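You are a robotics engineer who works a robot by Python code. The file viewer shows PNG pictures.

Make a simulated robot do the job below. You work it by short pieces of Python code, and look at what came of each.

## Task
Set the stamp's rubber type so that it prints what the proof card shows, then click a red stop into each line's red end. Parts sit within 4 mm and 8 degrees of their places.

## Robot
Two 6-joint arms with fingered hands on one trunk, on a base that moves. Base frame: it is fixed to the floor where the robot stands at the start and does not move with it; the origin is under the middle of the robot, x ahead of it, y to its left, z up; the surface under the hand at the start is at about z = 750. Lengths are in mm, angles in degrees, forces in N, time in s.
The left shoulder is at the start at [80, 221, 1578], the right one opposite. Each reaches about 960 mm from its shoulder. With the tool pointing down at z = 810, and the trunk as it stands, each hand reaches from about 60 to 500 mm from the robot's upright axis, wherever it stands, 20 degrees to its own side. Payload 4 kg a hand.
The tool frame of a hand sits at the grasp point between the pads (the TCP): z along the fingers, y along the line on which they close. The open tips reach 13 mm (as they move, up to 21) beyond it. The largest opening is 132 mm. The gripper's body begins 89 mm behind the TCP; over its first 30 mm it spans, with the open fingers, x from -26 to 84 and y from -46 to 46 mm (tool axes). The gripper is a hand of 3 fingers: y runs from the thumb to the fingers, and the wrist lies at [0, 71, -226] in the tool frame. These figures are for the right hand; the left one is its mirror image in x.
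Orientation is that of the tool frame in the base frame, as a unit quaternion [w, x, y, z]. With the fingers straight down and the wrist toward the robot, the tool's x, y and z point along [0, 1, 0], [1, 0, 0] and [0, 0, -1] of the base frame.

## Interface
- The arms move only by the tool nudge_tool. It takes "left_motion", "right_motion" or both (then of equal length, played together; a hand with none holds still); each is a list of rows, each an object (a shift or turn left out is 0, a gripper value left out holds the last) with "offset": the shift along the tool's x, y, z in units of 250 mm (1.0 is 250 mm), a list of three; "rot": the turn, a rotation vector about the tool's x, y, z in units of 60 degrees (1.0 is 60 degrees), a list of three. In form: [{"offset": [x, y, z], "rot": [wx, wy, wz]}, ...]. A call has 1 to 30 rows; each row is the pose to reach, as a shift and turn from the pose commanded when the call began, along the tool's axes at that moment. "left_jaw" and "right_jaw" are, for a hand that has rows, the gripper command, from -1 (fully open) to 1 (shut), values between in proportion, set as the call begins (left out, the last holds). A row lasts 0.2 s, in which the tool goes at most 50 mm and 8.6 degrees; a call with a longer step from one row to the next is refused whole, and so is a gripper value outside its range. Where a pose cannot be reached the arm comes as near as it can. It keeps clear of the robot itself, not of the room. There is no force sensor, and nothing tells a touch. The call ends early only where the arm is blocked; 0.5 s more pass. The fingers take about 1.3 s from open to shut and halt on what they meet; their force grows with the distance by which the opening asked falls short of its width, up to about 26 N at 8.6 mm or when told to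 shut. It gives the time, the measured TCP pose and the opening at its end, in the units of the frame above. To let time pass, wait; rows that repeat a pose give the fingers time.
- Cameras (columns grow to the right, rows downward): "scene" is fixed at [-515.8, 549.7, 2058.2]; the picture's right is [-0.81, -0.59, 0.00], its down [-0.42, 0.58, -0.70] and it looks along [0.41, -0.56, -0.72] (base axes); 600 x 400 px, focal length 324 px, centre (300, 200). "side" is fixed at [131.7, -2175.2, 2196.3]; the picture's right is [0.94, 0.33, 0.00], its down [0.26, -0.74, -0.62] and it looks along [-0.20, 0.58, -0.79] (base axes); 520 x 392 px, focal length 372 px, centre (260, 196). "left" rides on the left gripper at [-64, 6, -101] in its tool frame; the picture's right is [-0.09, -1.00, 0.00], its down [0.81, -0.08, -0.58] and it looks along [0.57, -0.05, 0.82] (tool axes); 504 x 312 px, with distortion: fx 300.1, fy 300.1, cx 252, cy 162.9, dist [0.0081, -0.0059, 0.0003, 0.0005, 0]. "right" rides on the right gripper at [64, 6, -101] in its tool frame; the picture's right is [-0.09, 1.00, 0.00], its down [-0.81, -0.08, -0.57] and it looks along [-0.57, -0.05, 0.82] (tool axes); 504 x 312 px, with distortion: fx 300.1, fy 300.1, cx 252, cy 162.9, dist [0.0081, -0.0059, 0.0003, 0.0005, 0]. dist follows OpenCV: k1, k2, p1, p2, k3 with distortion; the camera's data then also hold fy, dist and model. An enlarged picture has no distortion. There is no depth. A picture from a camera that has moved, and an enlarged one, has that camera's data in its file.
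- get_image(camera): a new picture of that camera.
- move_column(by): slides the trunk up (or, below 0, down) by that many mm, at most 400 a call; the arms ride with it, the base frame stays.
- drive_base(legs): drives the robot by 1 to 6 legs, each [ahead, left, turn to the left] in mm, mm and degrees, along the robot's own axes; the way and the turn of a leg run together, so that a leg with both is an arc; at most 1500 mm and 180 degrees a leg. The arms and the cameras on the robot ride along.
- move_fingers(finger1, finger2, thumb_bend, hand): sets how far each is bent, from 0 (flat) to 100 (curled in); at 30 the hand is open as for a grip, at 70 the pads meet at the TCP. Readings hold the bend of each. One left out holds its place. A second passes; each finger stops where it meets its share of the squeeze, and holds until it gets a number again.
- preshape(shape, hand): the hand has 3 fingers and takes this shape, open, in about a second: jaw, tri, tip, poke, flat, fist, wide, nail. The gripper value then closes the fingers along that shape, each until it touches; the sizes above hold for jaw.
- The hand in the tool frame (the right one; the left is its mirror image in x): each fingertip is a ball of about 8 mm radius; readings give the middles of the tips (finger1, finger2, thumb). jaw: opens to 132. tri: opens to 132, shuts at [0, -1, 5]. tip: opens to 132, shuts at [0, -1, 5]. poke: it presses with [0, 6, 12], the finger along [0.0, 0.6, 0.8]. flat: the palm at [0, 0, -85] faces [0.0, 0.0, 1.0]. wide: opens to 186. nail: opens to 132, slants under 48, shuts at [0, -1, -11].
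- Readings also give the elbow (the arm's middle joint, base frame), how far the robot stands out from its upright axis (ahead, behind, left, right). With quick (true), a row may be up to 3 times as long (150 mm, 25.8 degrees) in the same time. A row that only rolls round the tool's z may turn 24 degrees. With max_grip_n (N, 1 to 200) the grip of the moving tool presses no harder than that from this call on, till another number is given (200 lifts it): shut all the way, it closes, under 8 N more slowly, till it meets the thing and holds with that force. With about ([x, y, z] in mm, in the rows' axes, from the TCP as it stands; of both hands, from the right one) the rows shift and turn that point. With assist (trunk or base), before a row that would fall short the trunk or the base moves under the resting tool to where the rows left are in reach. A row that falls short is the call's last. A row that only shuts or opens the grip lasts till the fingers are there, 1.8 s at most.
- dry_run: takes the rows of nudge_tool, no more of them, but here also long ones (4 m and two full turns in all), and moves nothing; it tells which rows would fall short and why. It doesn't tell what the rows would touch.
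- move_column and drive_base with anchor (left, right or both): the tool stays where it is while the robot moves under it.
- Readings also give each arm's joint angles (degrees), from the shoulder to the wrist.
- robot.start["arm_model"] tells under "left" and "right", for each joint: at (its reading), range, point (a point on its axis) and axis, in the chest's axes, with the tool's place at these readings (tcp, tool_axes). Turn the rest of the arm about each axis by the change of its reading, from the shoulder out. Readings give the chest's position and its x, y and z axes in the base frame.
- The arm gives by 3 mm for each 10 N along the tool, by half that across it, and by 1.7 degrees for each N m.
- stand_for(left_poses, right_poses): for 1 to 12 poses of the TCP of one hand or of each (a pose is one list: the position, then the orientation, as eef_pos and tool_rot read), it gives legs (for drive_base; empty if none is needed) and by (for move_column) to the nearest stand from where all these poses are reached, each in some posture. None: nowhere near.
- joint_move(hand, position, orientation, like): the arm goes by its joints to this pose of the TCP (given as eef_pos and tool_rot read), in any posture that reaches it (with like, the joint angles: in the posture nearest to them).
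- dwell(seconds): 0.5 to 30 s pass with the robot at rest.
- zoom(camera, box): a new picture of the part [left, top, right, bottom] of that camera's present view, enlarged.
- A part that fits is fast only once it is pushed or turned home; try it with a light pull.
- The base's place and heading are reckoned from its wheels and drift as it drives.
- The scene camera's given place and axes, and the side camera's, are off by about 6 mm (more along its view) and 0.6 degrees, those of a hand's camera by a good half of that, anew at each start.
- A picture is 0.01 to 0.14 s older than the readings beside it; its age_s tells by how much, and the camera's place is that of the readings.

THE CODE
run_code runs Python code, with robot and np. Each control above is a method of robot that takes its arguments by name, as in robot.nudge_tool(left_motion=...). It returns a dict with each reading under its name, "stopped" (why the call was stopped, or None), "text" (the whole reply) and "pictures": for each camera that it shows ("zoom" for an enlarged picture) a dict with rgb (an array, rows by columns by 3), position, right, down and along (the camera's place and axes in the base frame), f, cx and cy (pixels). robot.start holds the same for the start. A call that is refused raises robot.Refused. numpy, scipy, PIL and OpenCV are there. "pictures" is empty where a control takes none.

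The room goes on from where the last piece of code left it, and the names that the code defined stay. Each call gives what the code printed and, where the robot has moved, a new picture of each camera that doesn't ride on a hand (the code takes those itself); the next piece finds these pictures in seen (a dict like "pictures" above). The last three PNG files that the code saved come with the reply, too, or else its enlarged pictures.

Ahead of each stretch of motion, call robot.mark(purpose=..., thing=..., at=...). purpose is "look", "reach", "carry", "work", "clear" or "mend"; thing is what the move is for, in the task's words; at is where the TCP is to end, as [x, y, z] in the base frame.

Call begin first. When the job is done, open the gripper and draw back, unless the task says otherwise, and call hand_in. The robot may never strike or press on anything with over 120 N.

Request:
begin()

```text
The code runs in /workdir/runs/start0.
clock: 0.0
left_eef_pos: [601.1, 221.2, 962.9]
left_tool_rot: [0.0, 0.707, 0.707, -0.001]
left_grip_width: 131.9
left_shape: jaw
left_bend: [30.0, 30.0, 30.0]
left_fingertips: [[-11.8, 73.9, 5.1], [12.4, 73.0, 5.3], [-0.9, -75.5, 3.8]]
left_joint angles: [0.0, 39.1, 0.0, 37.0, 0.0, -115.9, 0.0]
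left_elbow: [345.9, 219.5, 1309.5]
right_eef_pos: [587.0, -344.4, 963.8]
right_tool_rot: [0.0, 0.706, 0.708, -0.001]
right_grip_width: 131.6
right_shape: jaw
right_bend: [30.0, 30.0, 30.0]
right_fingertips: [[12.4, 73.6, 5.0], [-12.5, 74.0, 4.7], [0.2, -75.2, 3.7]]
right_joint angles: [12.0, 38.4, 0.0, 38.5, -8.5, -115.9, -13.0]
right_elbow: [338.2, -274.3, 1306.7]
trunk travel left (down, up): [-830.0, 10.0]
robot x, y, heading: [-4.5, 2.6, -0.0]
stands out: [727.0, 290.0, 292.0, 390.0]
chest position: [5.2, -0.6, 1577.4]
chest axes: [[1.0, 0.0, -0.0036], [0.0, 1.0, 0.0003], [0.0036, -0.0003, 1.0]]
at 0 s; pictures: scene, side
```

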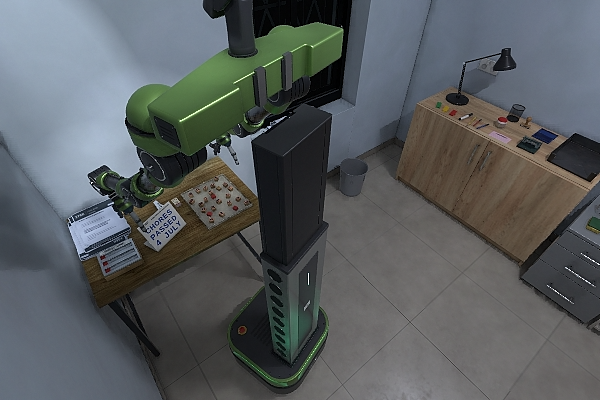

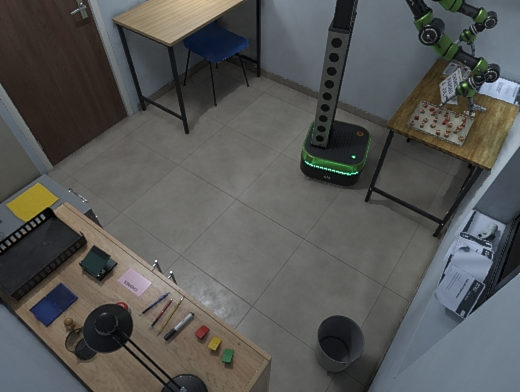

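```python
from PIL import Image
import cv2
def save(p,name,scale=1):
    im=Image.fromarray(p['rgb'])
    if scale!=1: im=im.resize((int(im.width*scale),int(im.height*scale)),Image.LANCZOS)
    im.save(name)
print(robot.start.keys())
z=robot.zoom(camera='scene',box=[110,160,270,270])
p=z['pictures']['zoom']; print(p['rgb'].shape,{k:v for k,v in p.items() if k!='rgb'})
save(p,'a.png')
L0=robot.get_image(camera='left')['pictures']['left']; save(L0,'l.png',2)
R0=robot.get_image(camera='right')['pictures']['right']; save(R0,'r.png',2)
print({k:v for k,v in L0.items() if k!='rgb'})
print(robot.start['arm_model'])
```

```text
dict_keys(['stopped', 'text', 'clock', 'left_eef_pos', 'left_tool_rot', 'left_grip_width', 'left_shape', 'left_bend', 'left_fingertips', 'left_joint angles', 'left_elbow', 'right_eef_pos', 'right_tool_rot', 'right_grip_width', 'right_shape', 'right_bend', 'right_fingertips', 'right_joint angles', 'right_elbow', 'trunk travel left (down, up)', 'robot x, y, heading', 'stands out', 'chest position', 'chest axes', 'pictures', 'arm_model'])
(400, 600, 3) {'position': array([-515.8,  549.7, 2058.2]), 'right': array([-0.8105, -0.5857,  0.    ]), 'down': array([-0.4209,  0.5824, -0.6955]), 'along': array([ 0.4074, -0.5637, -0.7185]), 'f': 1176.6, 'cx': 700.0, 'cy': 145.5, 'age_s': 0.05}
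{'position': array([ 607.5,  155.1, 1064.7]), 'right': array([-0.9957, -0.0926,  0.0018]), 'down': array([-0.0747,  0.8146,  0.5752]), 'along': array([-0.0547,  0.5726, -0.818 ]), 'f': 300.1, 'cx': 252.0, 'cy': 162.9, 'fy': 300.1, 'dist': array([ 0.0081, -0.0059,  0.0003,  0.0005,  0.    ]), 'model': 'radial', 'age_s': 0.051}
{'left': {'at': [0.0, 39.06, 0.0, 36.97, 0.0, -115.95, 0.0], 'range': [[-107.0, 107.0], [-66.0, 124.0], [0.0, 0.0], [2.0, 147.0], [-164.0, 164.0], [-115.0, 115.0], [-172.0, 172.0]], 'point': [[74.0, 221.4, 103.9], [74.4, 221.4, 0.3], [145.6, 221.3, -86.8], [341.1, 221.3, -266.0], [438.3, 221.3, -328.9], [664.2, 221.2, -384.3], [619.5, 221.2, -438.1]], 'axis': [[-0.0036, 0.0003, 1.0], [0.0, -1.0, 0.0003], [0.0, 0.0, 0.0], [0.0, -1.0, 0.0003], [-0.9713, 0.0001, 0.2381], [0.0, -1.0, 0.0003], [0.639, 0.0002, 0.7692]], 'slides': [False, False, False, False, False, False, False], 'tcp': [594.6, 221.2, -610.2], 'tool_axes': [[0.0, 1.0, -0.0003], [1.0, 0.0, 0.0049], [0.0049, -0.0003, -1.0]]}, 'right': {'at': [12.03, 38.43, 0.0, 38.46, -8.54, -115.88, -13.05], 'range': [[-107.0, 107.0], [-66.0, 124.0], [0.0, 0.0], [2.0, 147.0], [-164.0, 164.0], [-115.0, 115.0], [-172.0, 172.0]], 'point': [[74.0, -220.3, 104.1], [74.4, -220.3, 0.5], [143.1, -234.9, -87.4], [332.4, -275.2, -268.7], [428.4, -295.6, -330.2], [650.1, -342.9, -382.1], [605.5, -342.9, -436.0]], 'axis': [[0.0036, -0.0003, -1.0], [-0.2085, -0.978, -0.0004], [0.0, 0.0, 0.0], [-0.2085, -0.978, -0.0004], [0.9533, -0.2031, -0.2234], [-0.1738, -0.9742, 0.1443], [-0.6383, -0.0002, -0.7698]], 'slides': [False, False, False, False, False, False, False], 'tcp': [580.8, -342.9, -608.2], 'tool_axes': [[-0.0001, 1.0, -0.0002], [1.0, 0.0001, 0.0059], [0.0059, -0.0002, -1.0]]}}
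at 0 s; pictures: a.png, l.png, r.png
```

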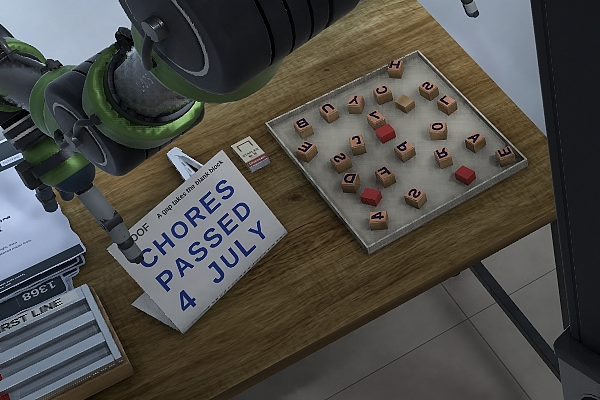

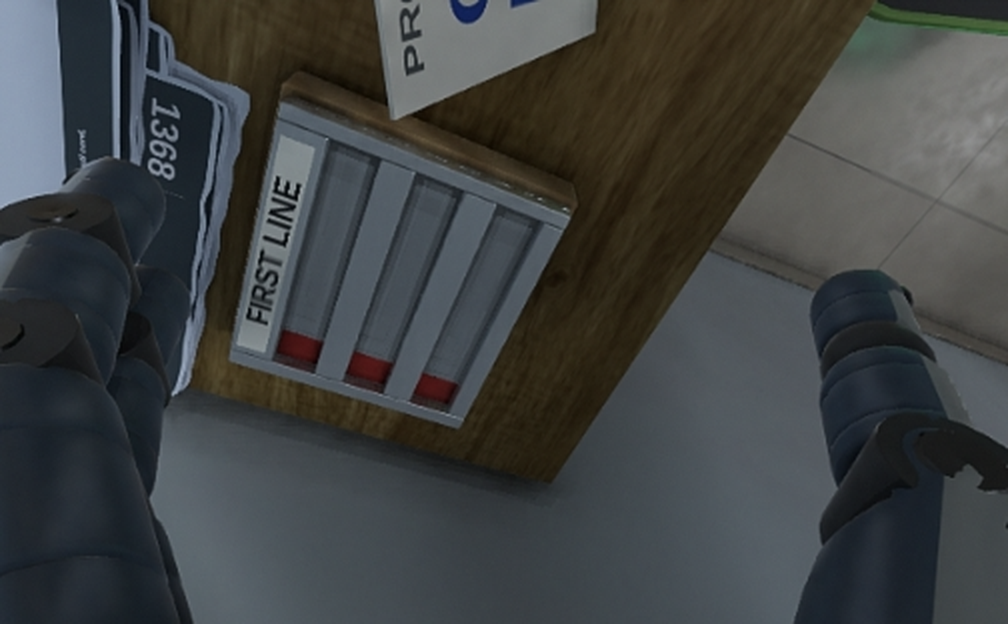

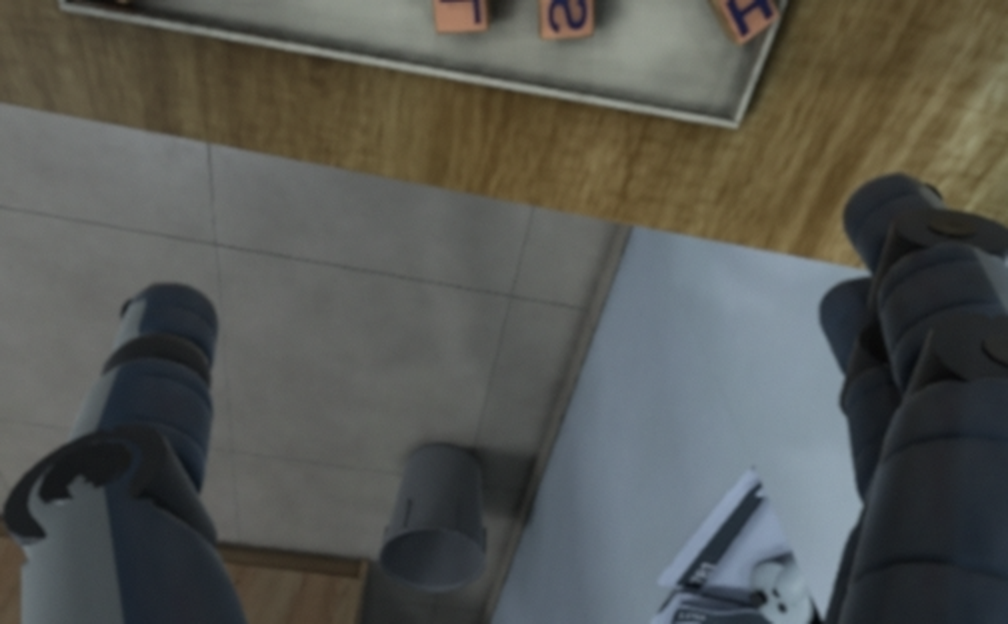

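```python
def zoom(cam,box,name=None,scale=1):
    p=robot.zoom(camera=cam,box=box)['pictures']['zoom']
    if name: save(p,name,scale)
    return p
Zt=zoom('scene',[175,165,265,235],'a.png',2)
Zc=zoom('scene',[85,195,190,285],'b.png',2)
Zs=zoom('side',[400,85,490,155],'c.png',2)
for p in (Zt,Zc,Zs): print(p['rgb'].shape,{k:v for k,v in p.items() if k!='rgb'})
```

```text
(400, 600, 3) {'position': array([-515.8,  549.7, 2058.2]), 'right': array([-0.8105, -0.5857,  0.    ]), 'down': array([-0.4209,  0.5824, -0.6955]), 'along': array([ 0.4074, -0.5637, -0.7185]), 'f': 1849.0, 'cx': 757.1, 'cy': 200.0, 'age_s': 0.05}
(400, 600, 3) {'position': array([-515.8,  549.7, 2058.2]), 'right': array([-0.8105, -0.5857,  0.    ]), 'down': array([-0.4209,  0.5824, -0.6955]), 'along': array([ 0.4074, -0.5637, -0.7185]), 'f': 1438.1, 'cx': 1022.2, 'cy': 22.2, 'age_s': 0.05}
(392, 520, 3) {'position': array([  131.7, -2175.2,  2196.3]), 'right': array([0.944, 0.33 , 0.   ]), 'down': array([ 0.2595, -0.7423, -0.6178]), 'along': array([-0.2038,  0.5832, -0.7864]), 'f': 2081.0, 'cx': -776.0, 'cy': 621.6, 'age_s': 0.023}
at 0 s; pictures: a.png, b.png, c.png
```

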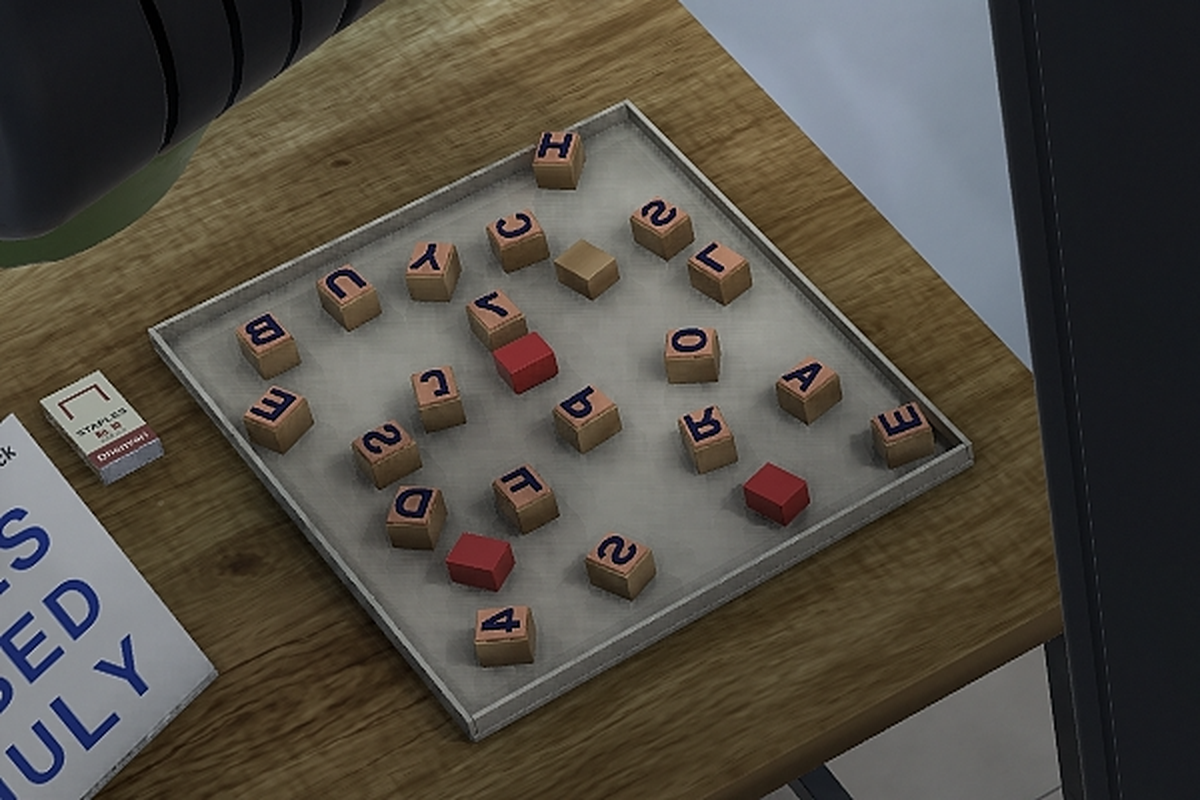

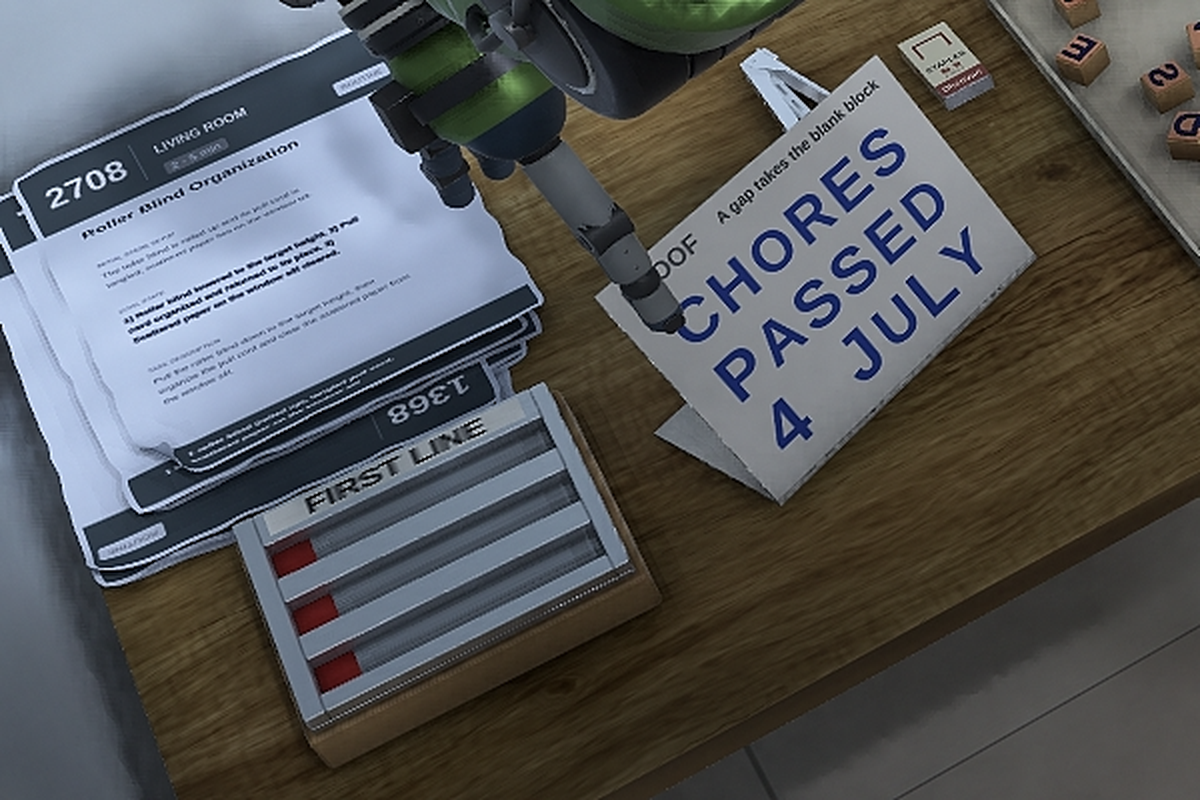

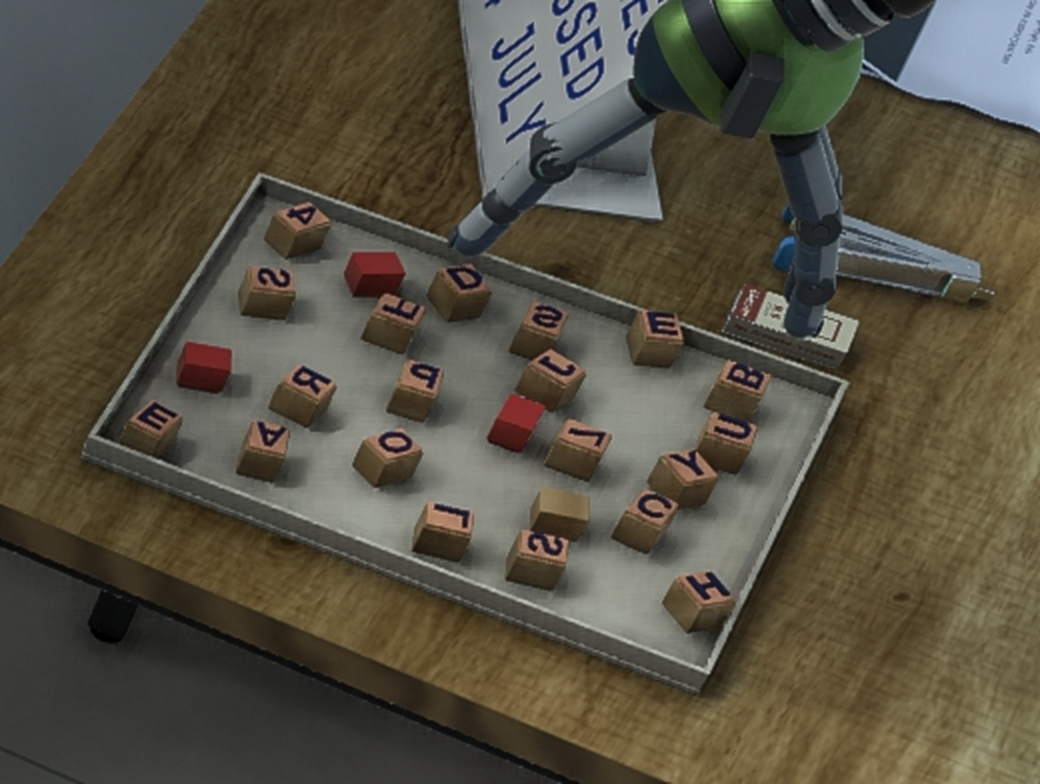

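```python
Zst=zoom('scene',[92,230,152,285],'a.png',2)
Zl=zoom('left',[100,25,300,225],'b.png',2)
Zl2=zoom('left',[105,140,245,225],'c.png',2)
for p in (Zst,Zl,Zl2): print(p['rgb'].shape,{k:v for k,v in p.items() if k!='rgb'})
```

```text
(400, 600, 3) {'position': array([-515.8,  549.7, 2058.2]), 'right': array([-0.8105, -0.5857,  0.    ]), 'down': array([-0.4209,  0.5824, -0.6955]), 'along': array([ 0.4074, -0.5637, -0.7185]), 'f': 2353.3, 'cx': 1594.5, 'cy': -218.2, 'age_s': 0.05}
(313, 504, 3) {'position': array([ 607.5,  155.1, 1064.7]), 'right': array([-0.9957, -0.0926,  0.0018]), 'down': array([-0.0747,  0.8146,  0.5752]), 'along': array([-0.0547,  0.5726, -0.818 ]), 'f': 469.3, 'cx': 333.2, 'cy': 215.4, 'age_s': 0.051}
(313, 504, 3) {'position': array([ 607.5,  155.1, 1064.7]), 'right': array([-0.9957, -0.0926,  0.0018]), 'down': array([-0.0747,  0.8146,  0.5752]), 'along': array([-0.0547,  0.5726, -0.818 ]), 'f': 1081.3, 'cx': 529.0, 'cy': 85.7, 'age_s': 0.051}
at 0 s; pictures: a.png, b.png, c.png
```

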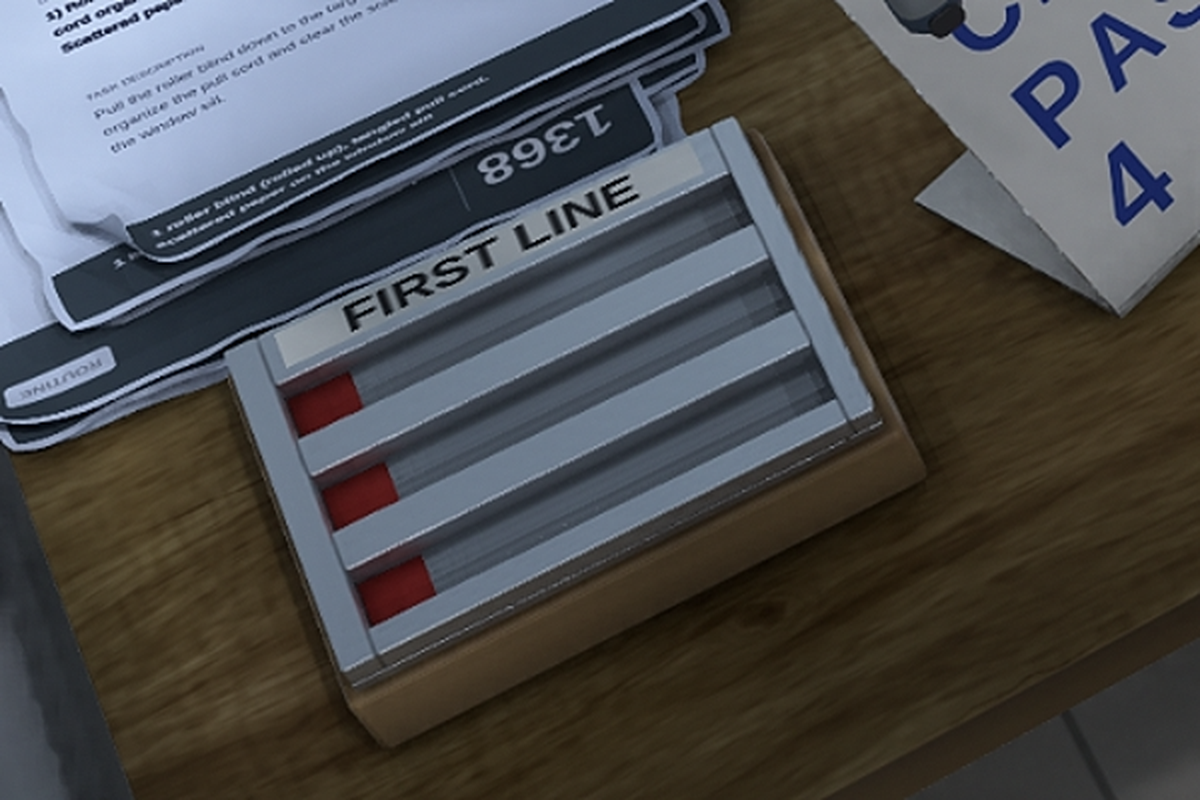

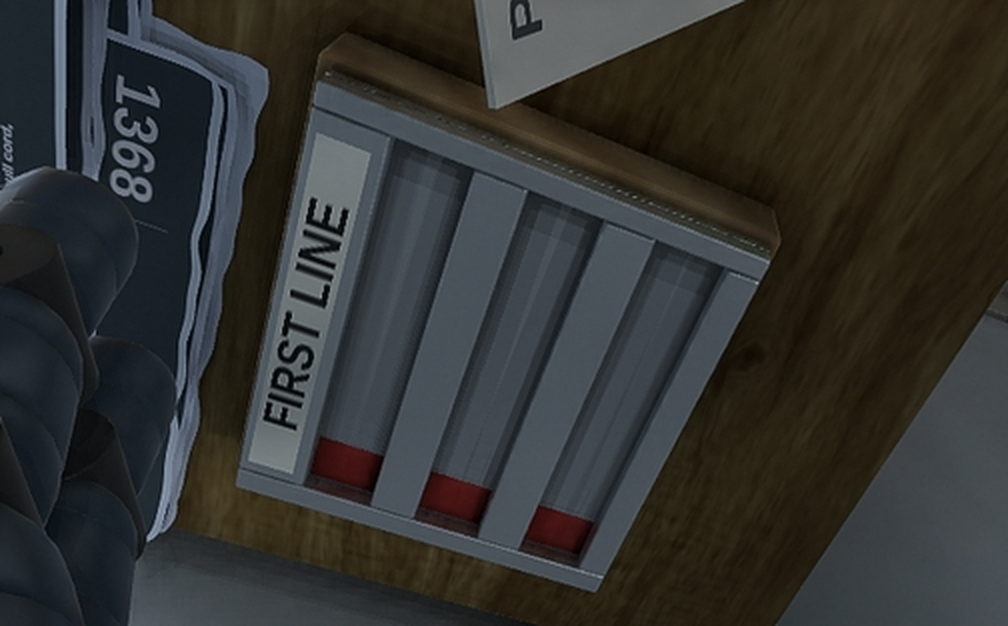

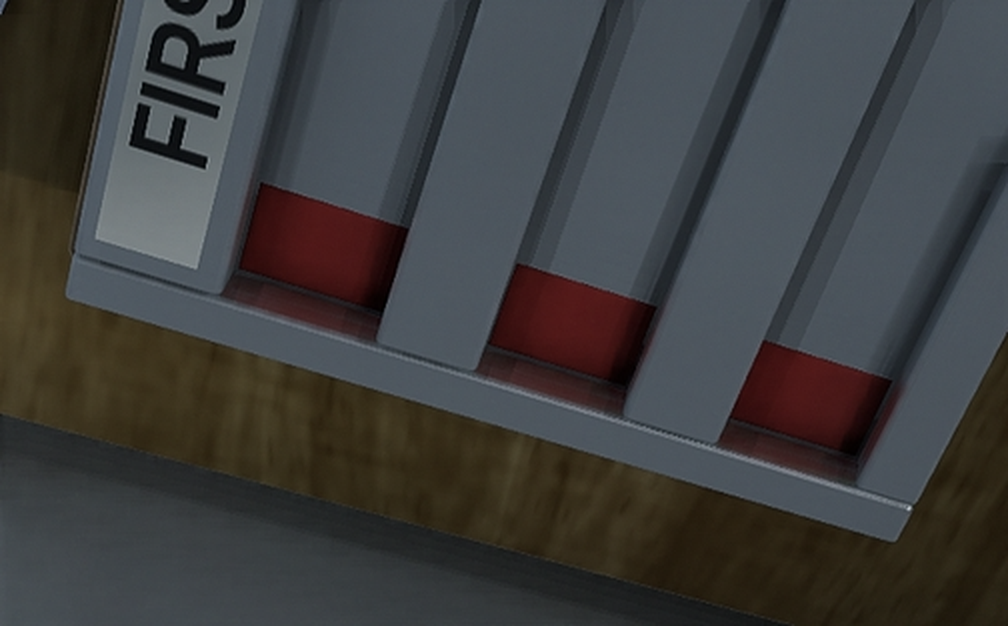

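```python
np.set_printoptions(precision=2,suppress=True,linewidth=160)
from scipy.spatial.transform import Rotation as Rot
def ray(p,u,v):
    if 'dist' in p and p.get('dist') is not None:
        K=np.array([[p['f'],0,p['cx']],[0,p['fy'],p['cy']],[0,0,1]])
        x,y=cv2.undistortPoints(np.array([[[u,v]]],float),K,np.array(p['dist']))[0,0]
    else:
        x=(u-p['cx'])/p['f'];y=(v-p['cy'])/p['f']
    d=p['along']+x*p['right']+y*p['down']
    return np.array(p['position']),d/np.linalg.norm(d)
def onz(p,u,v,z):
    o,d=ray(p,u,v); return o+d*(z-o[2])/d[2]
def tri(rays):
    A=np.zeros((3,3));b=np.zeros(3)
    for o,d in rays:
        M=np.eye(3)-np.outer(d,d);A+=M;b+=M@o
    X=np.linalg.solve(A,b)
    return X,[round(float(np.linalg.norm(np.cross(X-o,d))),1) for o,d in rays]
def proj(p,X):
    X=np.array(X,float)-p['position']
    z=X@p['along']
    return np.stack([p['cx']+p['f']*(X@p['right'])/z,p['cy']+p['f']*(X@p['down'])/z],-1)
# stamp top corners: far-left(red, first), far-right, near-right, near-left
S={'FL':((226,352),(237,486)),'FR':((733,118),(317,82)),'NR':((874,413),(769,260)),'NL':((343,672),(597,591))}
for k,(a,b) in S.items():
    print(k,*tri([ray(Zst,a[0]/2,a[1]/2),ray(Zl,b[0]/2,b[1]/2)]))
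T={'farR':((627,101),(702,676)),'farL':((150,332),(848,382)),'nearL':((472,722),(260,176)),'nearR':((971,446),(85,440))}
for k,(a,b) in T.items():
    print(k,*tri([ray(Zt,a[0]/2,a[1]/2),ray(Zs,b[0]/2,b[1]/2)]))
B={'H':((556,146),(706,586)),'4':((501,620),(301,215)),'E':((901,417),(157,416)),'B':((263,330),(745,375)),'red':((775,484),(205,356))}
for k,(a,b) in B.items():
    print(k,*tri([ray(Zt,a[0]/2,a[1]/2),ray(Zs,b[0]/2,b[1]/2)]))
```

```text
FL [758.08 398.43 788.23] [10.9, 10.9]
FR [705.33 243.85 795.07] [11.2, 11.2]
NR [568.72 286.35 794.99] [10.8, 10.8]
NL [617.34 440.12 791.51] [11.5, 11.5]
farR [ 713.52 -376.27  748.77] [20.9, 20.9]
farL [ 782.87 -113.75  747.7 ] [19.9, 19.9]
nearL [473.27 -37.04 744.36] [17.5, 17.5]
nearR [ 403.83 -298.47  745.57] [18.0, 18.0]
H [ 708.99 -321.85  759.76] [19.7, 19.7]
4 [495.79 -81.11 756.74] [19.1, 19.1]
E [ 434.69 -284.06  759.19] [17.6, 17.6]
B [ 726.96 -141.79  759.01] [20.2, 20.2]
red [ 455.99 -218.81  754.37] [18.4, 18.4]
at 0 s; pictures: none, as the robot has not moved
```

```python
def projd(p,X):
    X=np.array(X,float)-p['position']
    z=X@p['along']; x=(X@p['right'])/z; y=(X@p['down'])/z
    if p.get('dist') is not None:
        k1,k2,p1,p2,k3=p['dist']; r2=x*x+y*y; f=1+k1*r2+k2*r2*r2
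        x,y=x*f+2*p1*x*y+p2*(r2+2*x*x), y*f+p1*(r2+2*y*y)+2*p2*x*y
    return np.stack([p['cx']+p['f']*x,p['cy']+p.get('fy',p['f'])*y],-1)
def ortho(p,c,z,half,res=4,yaw=0,grid=10,off=0.5):
    # top view: up = direction yaw, left = +90 deg
    hx,hy=half if hasattr(half,'__len__') else (half,half)
    a=np.radians(yaw);eu=np.array([np.cos(a),np.sin(a),0]);el=np.array([-np.sin(a),np.cos(a),0])
    U=hx-(np.arange(int(2*hx*res))+.5)/res;Lf=hy-(np.arange(int(2*hy*res))+.5)/res
    X=np.array([c[0],c[1],z])+U[:,None,None]*eu+Lf[None,:,None]*el
    uv=(projd(p,X)-off).astype(np.float32)
    im=cv2.remap(p['rgb'],uv[...,0],uv[...,1],cv2.INTER_CUBIC)
    if grid:
        for g in np.arange(-(hx//grid)*grid,hx+1,grid):
            r=int((hx-g)*res); cv2.line(im,(0,r),(8,r),(255,255,0),1); cv2.putText(im,'%d'%g,(9,r+4),0,0.35,(255,255,0),1)
        for g in np.arange(-(hy//grid)*grid,hy+1,grid):
            r=int((hy-g)*res); cv2.line(im,(r,0),(r,8),(255,255,0),1); cv2.putText(im,'%d'%g,(r-8,20),0,0.35,(255,255,0),1)
    return im
def sv(im,name): Image.fromarray(im).save(name)
sv(ortho(Zst,(662,342),792,110,res=4.5,yaw=-17.5),'a.png')
sv(ortho(Zl,(662,342),792,110,res=4.5,yaw=-17.5),'b.png')
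sv(ortho(Zt,(590,-205),768,190,res=3,yaw=0,grid=20),'c.png')
```

```text
at 0 s; pictures: a.png, b.png, c.png
```

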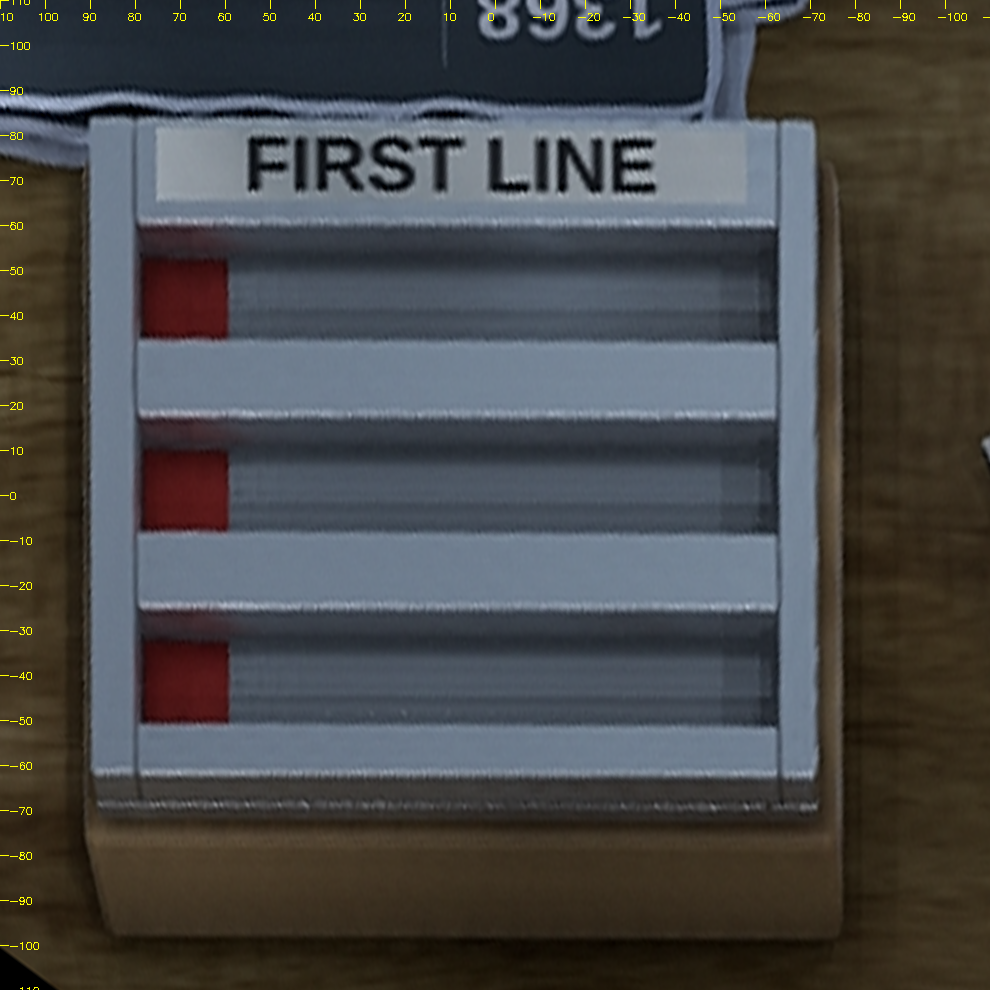

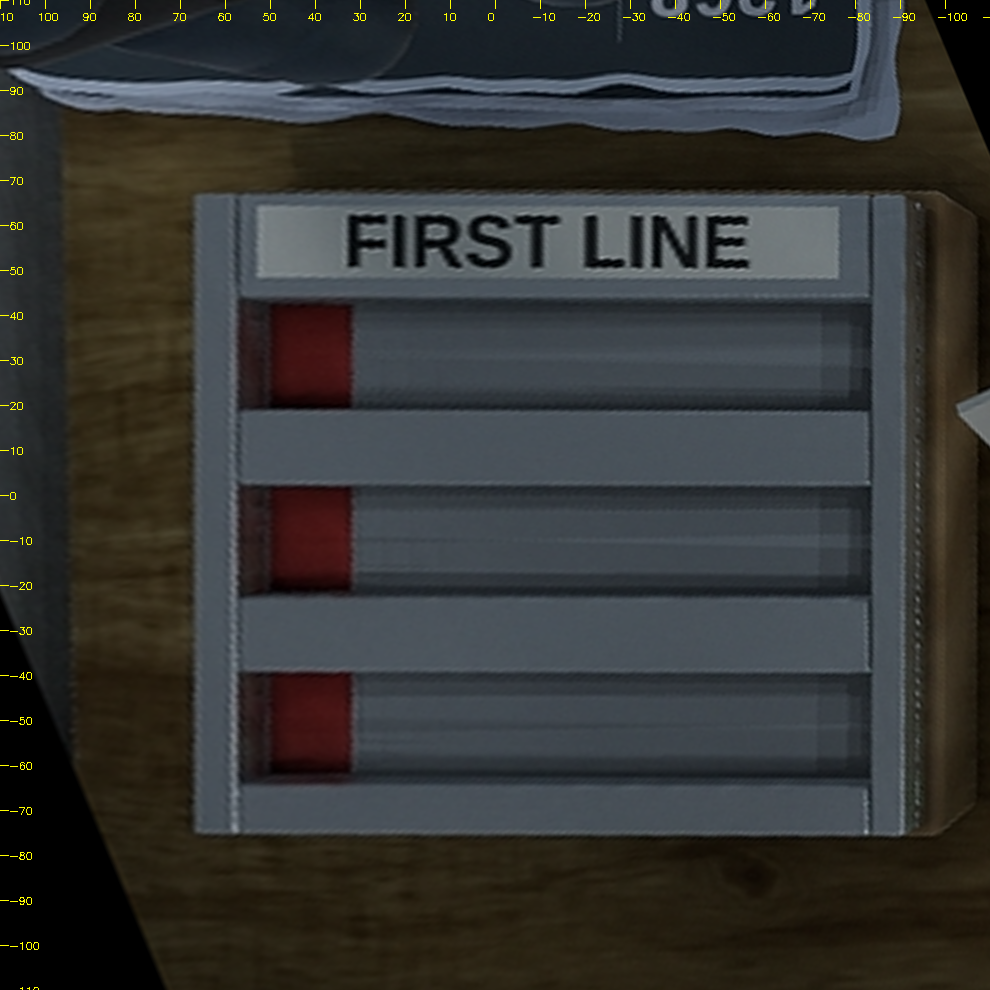

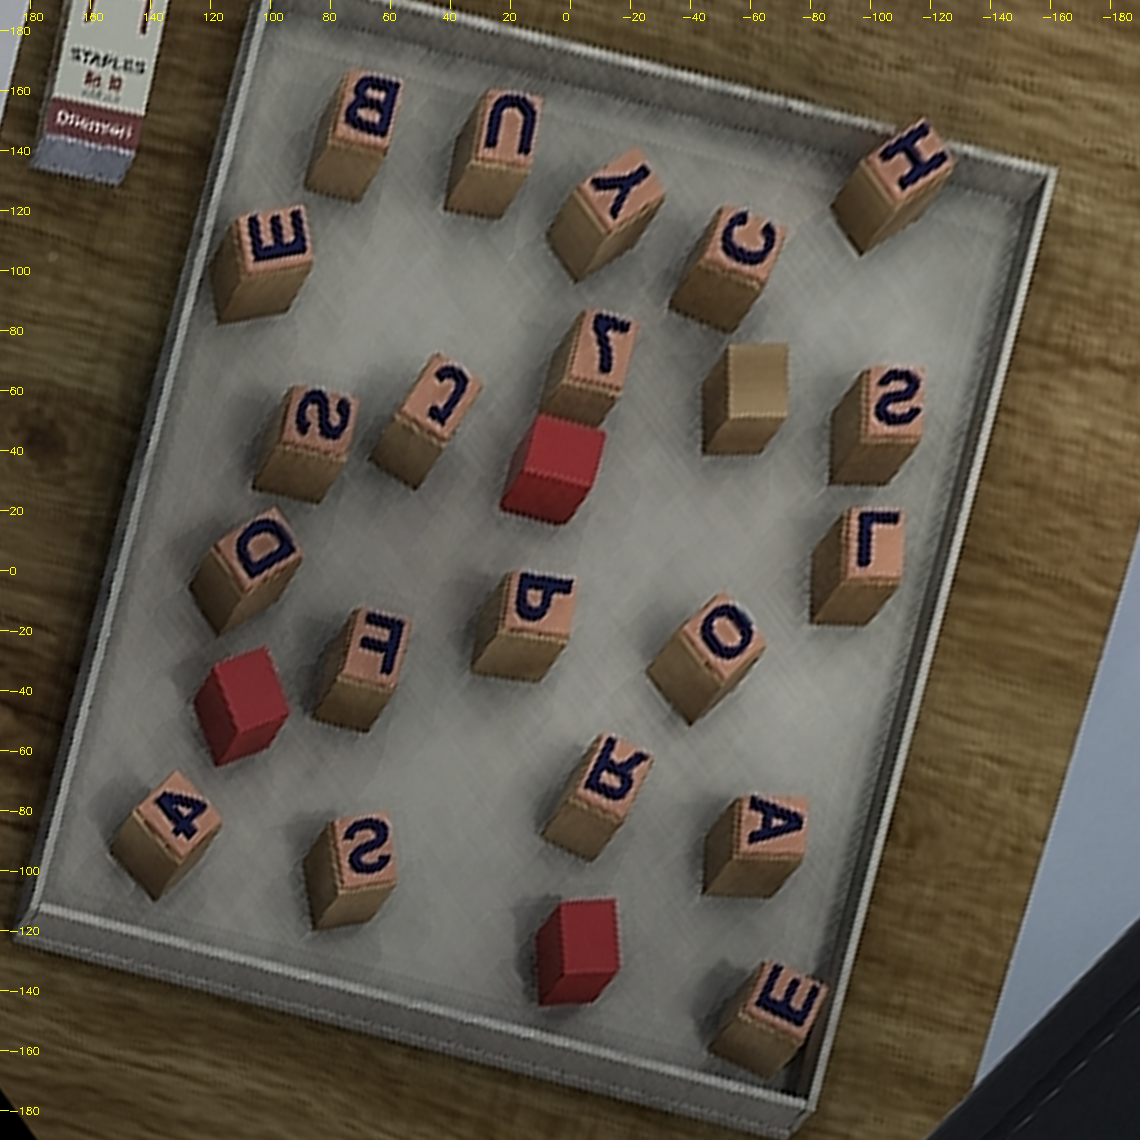

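```python
Zr=zoom('right',[0,0,420,120],'a.png',2)
Zs2=zoom('side',[430,50,520,125],'b.png',2)
Zs3=zoom('scene',[195,125,265,180],'c.png',2)
st=robot.start
def Rq(q): return Rot.from_quat([q[1],q[2],q[3],q[0]]).as_matrix()
for h in ('left','right'):
    R=Rq(st[h+'_tool_rot']);P=np.array(st[h+'_eef_pos'])
    tips=np.array(st[h+'_fingertips'])@R.T+P
    print(h,tips)
    for n,p in (('Zc',Zc),('Zs',Zs),('Zs2',Zs2),('Zs3',Zs3)):
        print(n,(proj(p,tips)*2).round().tolist())
```

```text
left [[674.99 209.39 957.71]
 [674.09 233.59 957.48]
 [525.59 220.29 959.21]]
Zc [[544.0, 174.0], [503.0, 204.0], [706.0, 320.0]]
Zs [[848.0, -352.0], [846.0, -375.0], [561.0, -414.0]]
Zs2 [[562.0, 37.0], [560.0, 16.0], [294.0, -21.0]]
Zs3 [[-838.0, 1303.0], [-905.0, 1352.0], [-571.0, 1542.0]]
right [[ 660.56 -331.8   958.68]
 [ 661.03 -356.7   959.01]
 [ 511.79 -344.42  960.21]]
Zc [[1333.0, -353.0], [1361.0, -374.0], [1525.0, -274.0]]
Zs [[823.0, 243.0], [825.0, 275.0], [490.0, 190.0]]
Zs2 [[539.0, 592.0], [541.0, 622.0], [228.0, 543.0]]
Zs3 [[453.0, 441.0], [500.0, 407.0], [768.0, 570.0]]
at 0 s; pictures: a.png, b.png, c.png
```

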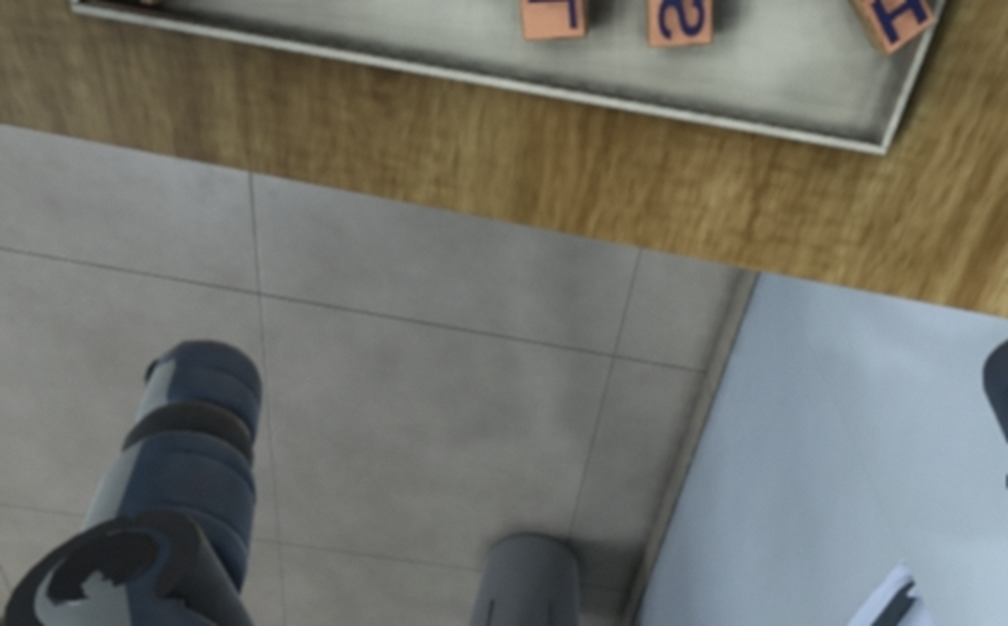

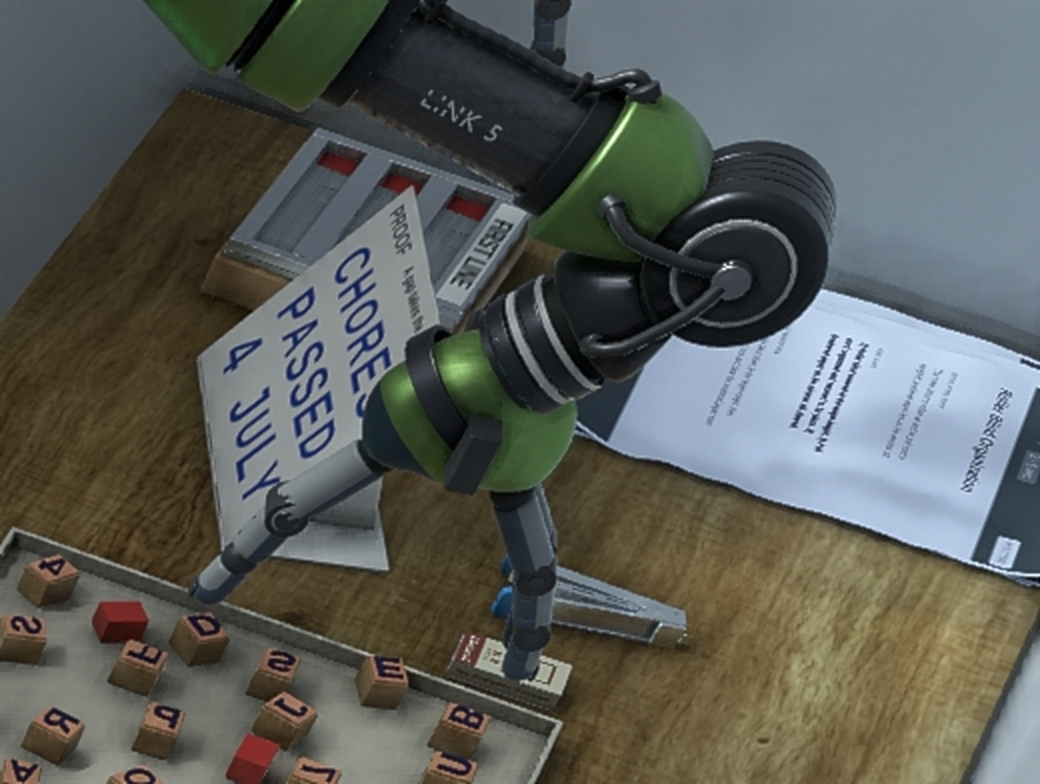

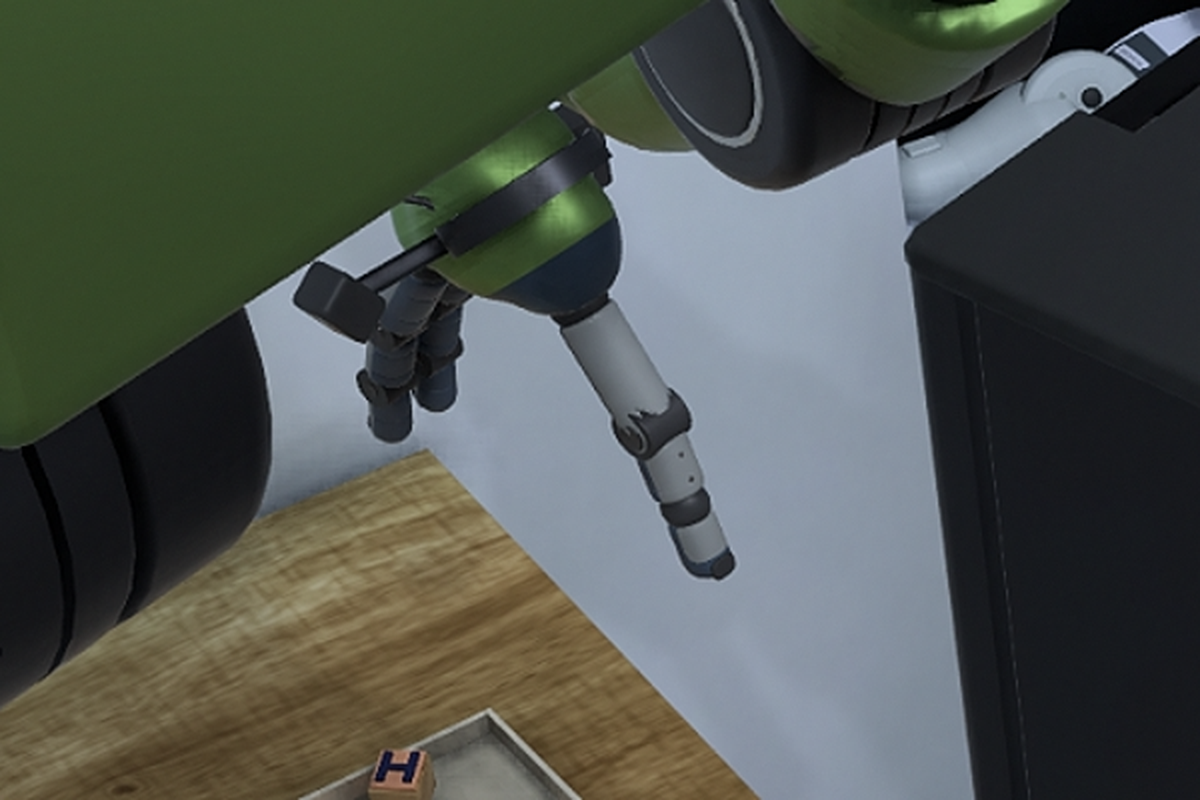

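```python
from scipy.optimize import least_squares
def adj(p,d):
    q=dict(p);Rm=Rot.from_rotvec(np.radians(d[:3])).as_matrix()
    for k in ('right','down','along'): q[k]=Rm@p[k]
    q['position']=p['position']+d[3:6];return q
pics={'Zc':(Zc,0),'Zs3':(Zs3,0),'Zt':(Zt,0),'Zst':(Zst,0),'Zs':(Zs,1),'Zs2':(Zs2,1),'Zl':(Zl,2),'Zr':(Zr,3)}
known=[('Zc',(662,312),[525.59,220.29,959.21]),('Zc',(455,190),[674.09,233.59,957.48]),('Zs3',(708,557),[511.79,-344.42,960.21]),('Zs3',(390,421),[660.56,-331.8,958.68]),('Zs3',(436,390),[661.03,-356.7,959.01]),('Zs2',(210,588),[511.79,-344.42,960.21]),('Zs2',(521,662),[661.03,-356.7,959.01])]
pts={}
for k,(a,b) in S.items(): pts['S'+k]=[('Zst',a),('Zl',b)]
pts['SNL'].append(('Zs2',(317,128)));pts['SNR'].append(('Zs2',(230,236)))
for k,(a,b) in {**T,**B}.items(): pts[k]=[('Zt',a),('Zs',b)]
pts['farR'].append(('Zr',(884,151)));pts['nearR'].append(('Zr',(74,9)))
pts['cardTL']=[('Zc',(595,297)),('Zs2',(414,185)),('Zl',(494,107))]
pts['cardBL']=[('Zc',(781,503)),('Zs2',(197,357))]
names=list(pts)
X0=np.array([tri([ray(pics[n][0],a[0]/2,a[1]/2) for n,a in pts[k]])[0] for k in names])
def res(x):
    C=x[:24].reshape(4,6);X=x[24:].reshape(-1,3);r=[]
    for n,a,P in known: r+=list((proj(adj(pics[n][0],C[pics[n][1]]),P)*2-a)/3)
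    for k,P in zip(names,X):
        for n,a in pts[k]: r+=list((proj(adj(pics[n][0],C[pics[n][1]]),P)*2-a)/2)
    for i in range(4):
        s=1 if i<2 else .55
        r+=list(C[i,:3]/(.6*s))+list(C[i,3:]/(7*s))
    return np.array(r)
sol=least_squares(res,np.r_[np.zeros(24),X0.ravel()],loss='soft_l1')
C0=sol.x[:24].reshape(4,6);print(C0)
for k,P in zip(names,sol.x[24:].reshape(-1,3)):print(k,P)
print(np.abs(sol.fun).max(),sol.fun.std())
sc=adj(robot.start['pictures']['scene'],C0[0]);sd=adj(robot.start['pictures']['side'],C0[1])
print('table scene',[onz(sc,u,v,750).round() for u,v in [(98,308),(260,219),(78,254)]], onz(adj(Zs3,C0[0]),428/2,449/2,750))
print('table side',[onz(sd,u,v,750).round() for u,v in [(388,127),(489,169),(446,58)]])
print('legs',[onz(sd,u,v,0).round() for u,v in [(365,202),(436,236)]],onz(sc,158,355,0))
zc=adj(Zc,C0[0]);print('card TR',onz(zc,877/2,56/2,sol.x[24:].reshape(-1,3)[names.index('cardTL')][2]),'BR',onz(zc,1035/2,258/2,750))
sv(ortho(sc,(500,0),750,(700,900),res=.6,grid=100),'a.png')
sv(ortho(sd,(300,0),0,(900,1100),res=.5,grid=100),'b.png')
sv(ortho(sc,(300,0),0,(900,1100),res=.5,grid=100),'c.png')
```

```text
[[-0.25  0.59 -0.39 -0.7   0.12  0.44]
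 [ 0.46 -0.21  0.11  0.96  0.54  1.72]
 [ 0.    0.2  -0.26 -0.62  1.02 -0.48]
 [ 0.1   0.1   0.05 -2.18  2.07 -2.2 ]]
SFL [746.4  388.74 787.38]
SFR [698.64 237.46 786.05]
SNR [561.03 281.64 785.81]
SNL [609.86 433.04 786.71]
farR [ 697.52 -377.87  763.67]
farL [ 766.01 -116.85  763.93]
nearL [458.37 -38.35 761.77]
nearR [ 389.87 -297.62  761.26]
H [ 693.04 -323.27  774.76]
4 [481.23 -82.27 773.54]
E [ 420.6  -283.58  774.79]
B [ 710.67 -144.29  774.95]
red [ 441.72 -218.83  770.37]
cardTL [634.17 211.4  881.6 ]
cardBL [558.41 202.05 749.32]
1.2723545002792207 0.4421607382986306
table scene [array([525., 532., 750.]), array([ 294., -246.,  750.]), array([855., 434., 750.])] [ 857.89 -496.46  750.  ]
table side [array([ 294., -344.,  750.]), array([ 844., -502.,  750.]), array([588., 544., 750.])]
legs [array([ 324., -309.,    0.]), array([ 842., -443.,    0.])] [555.02 479.33   0.  ]
card TR [656.51  12.9  881.6 ] BR [580.99   5.12 750.  ]
at 0 s; pictures: a.png, b.png, c.png
```

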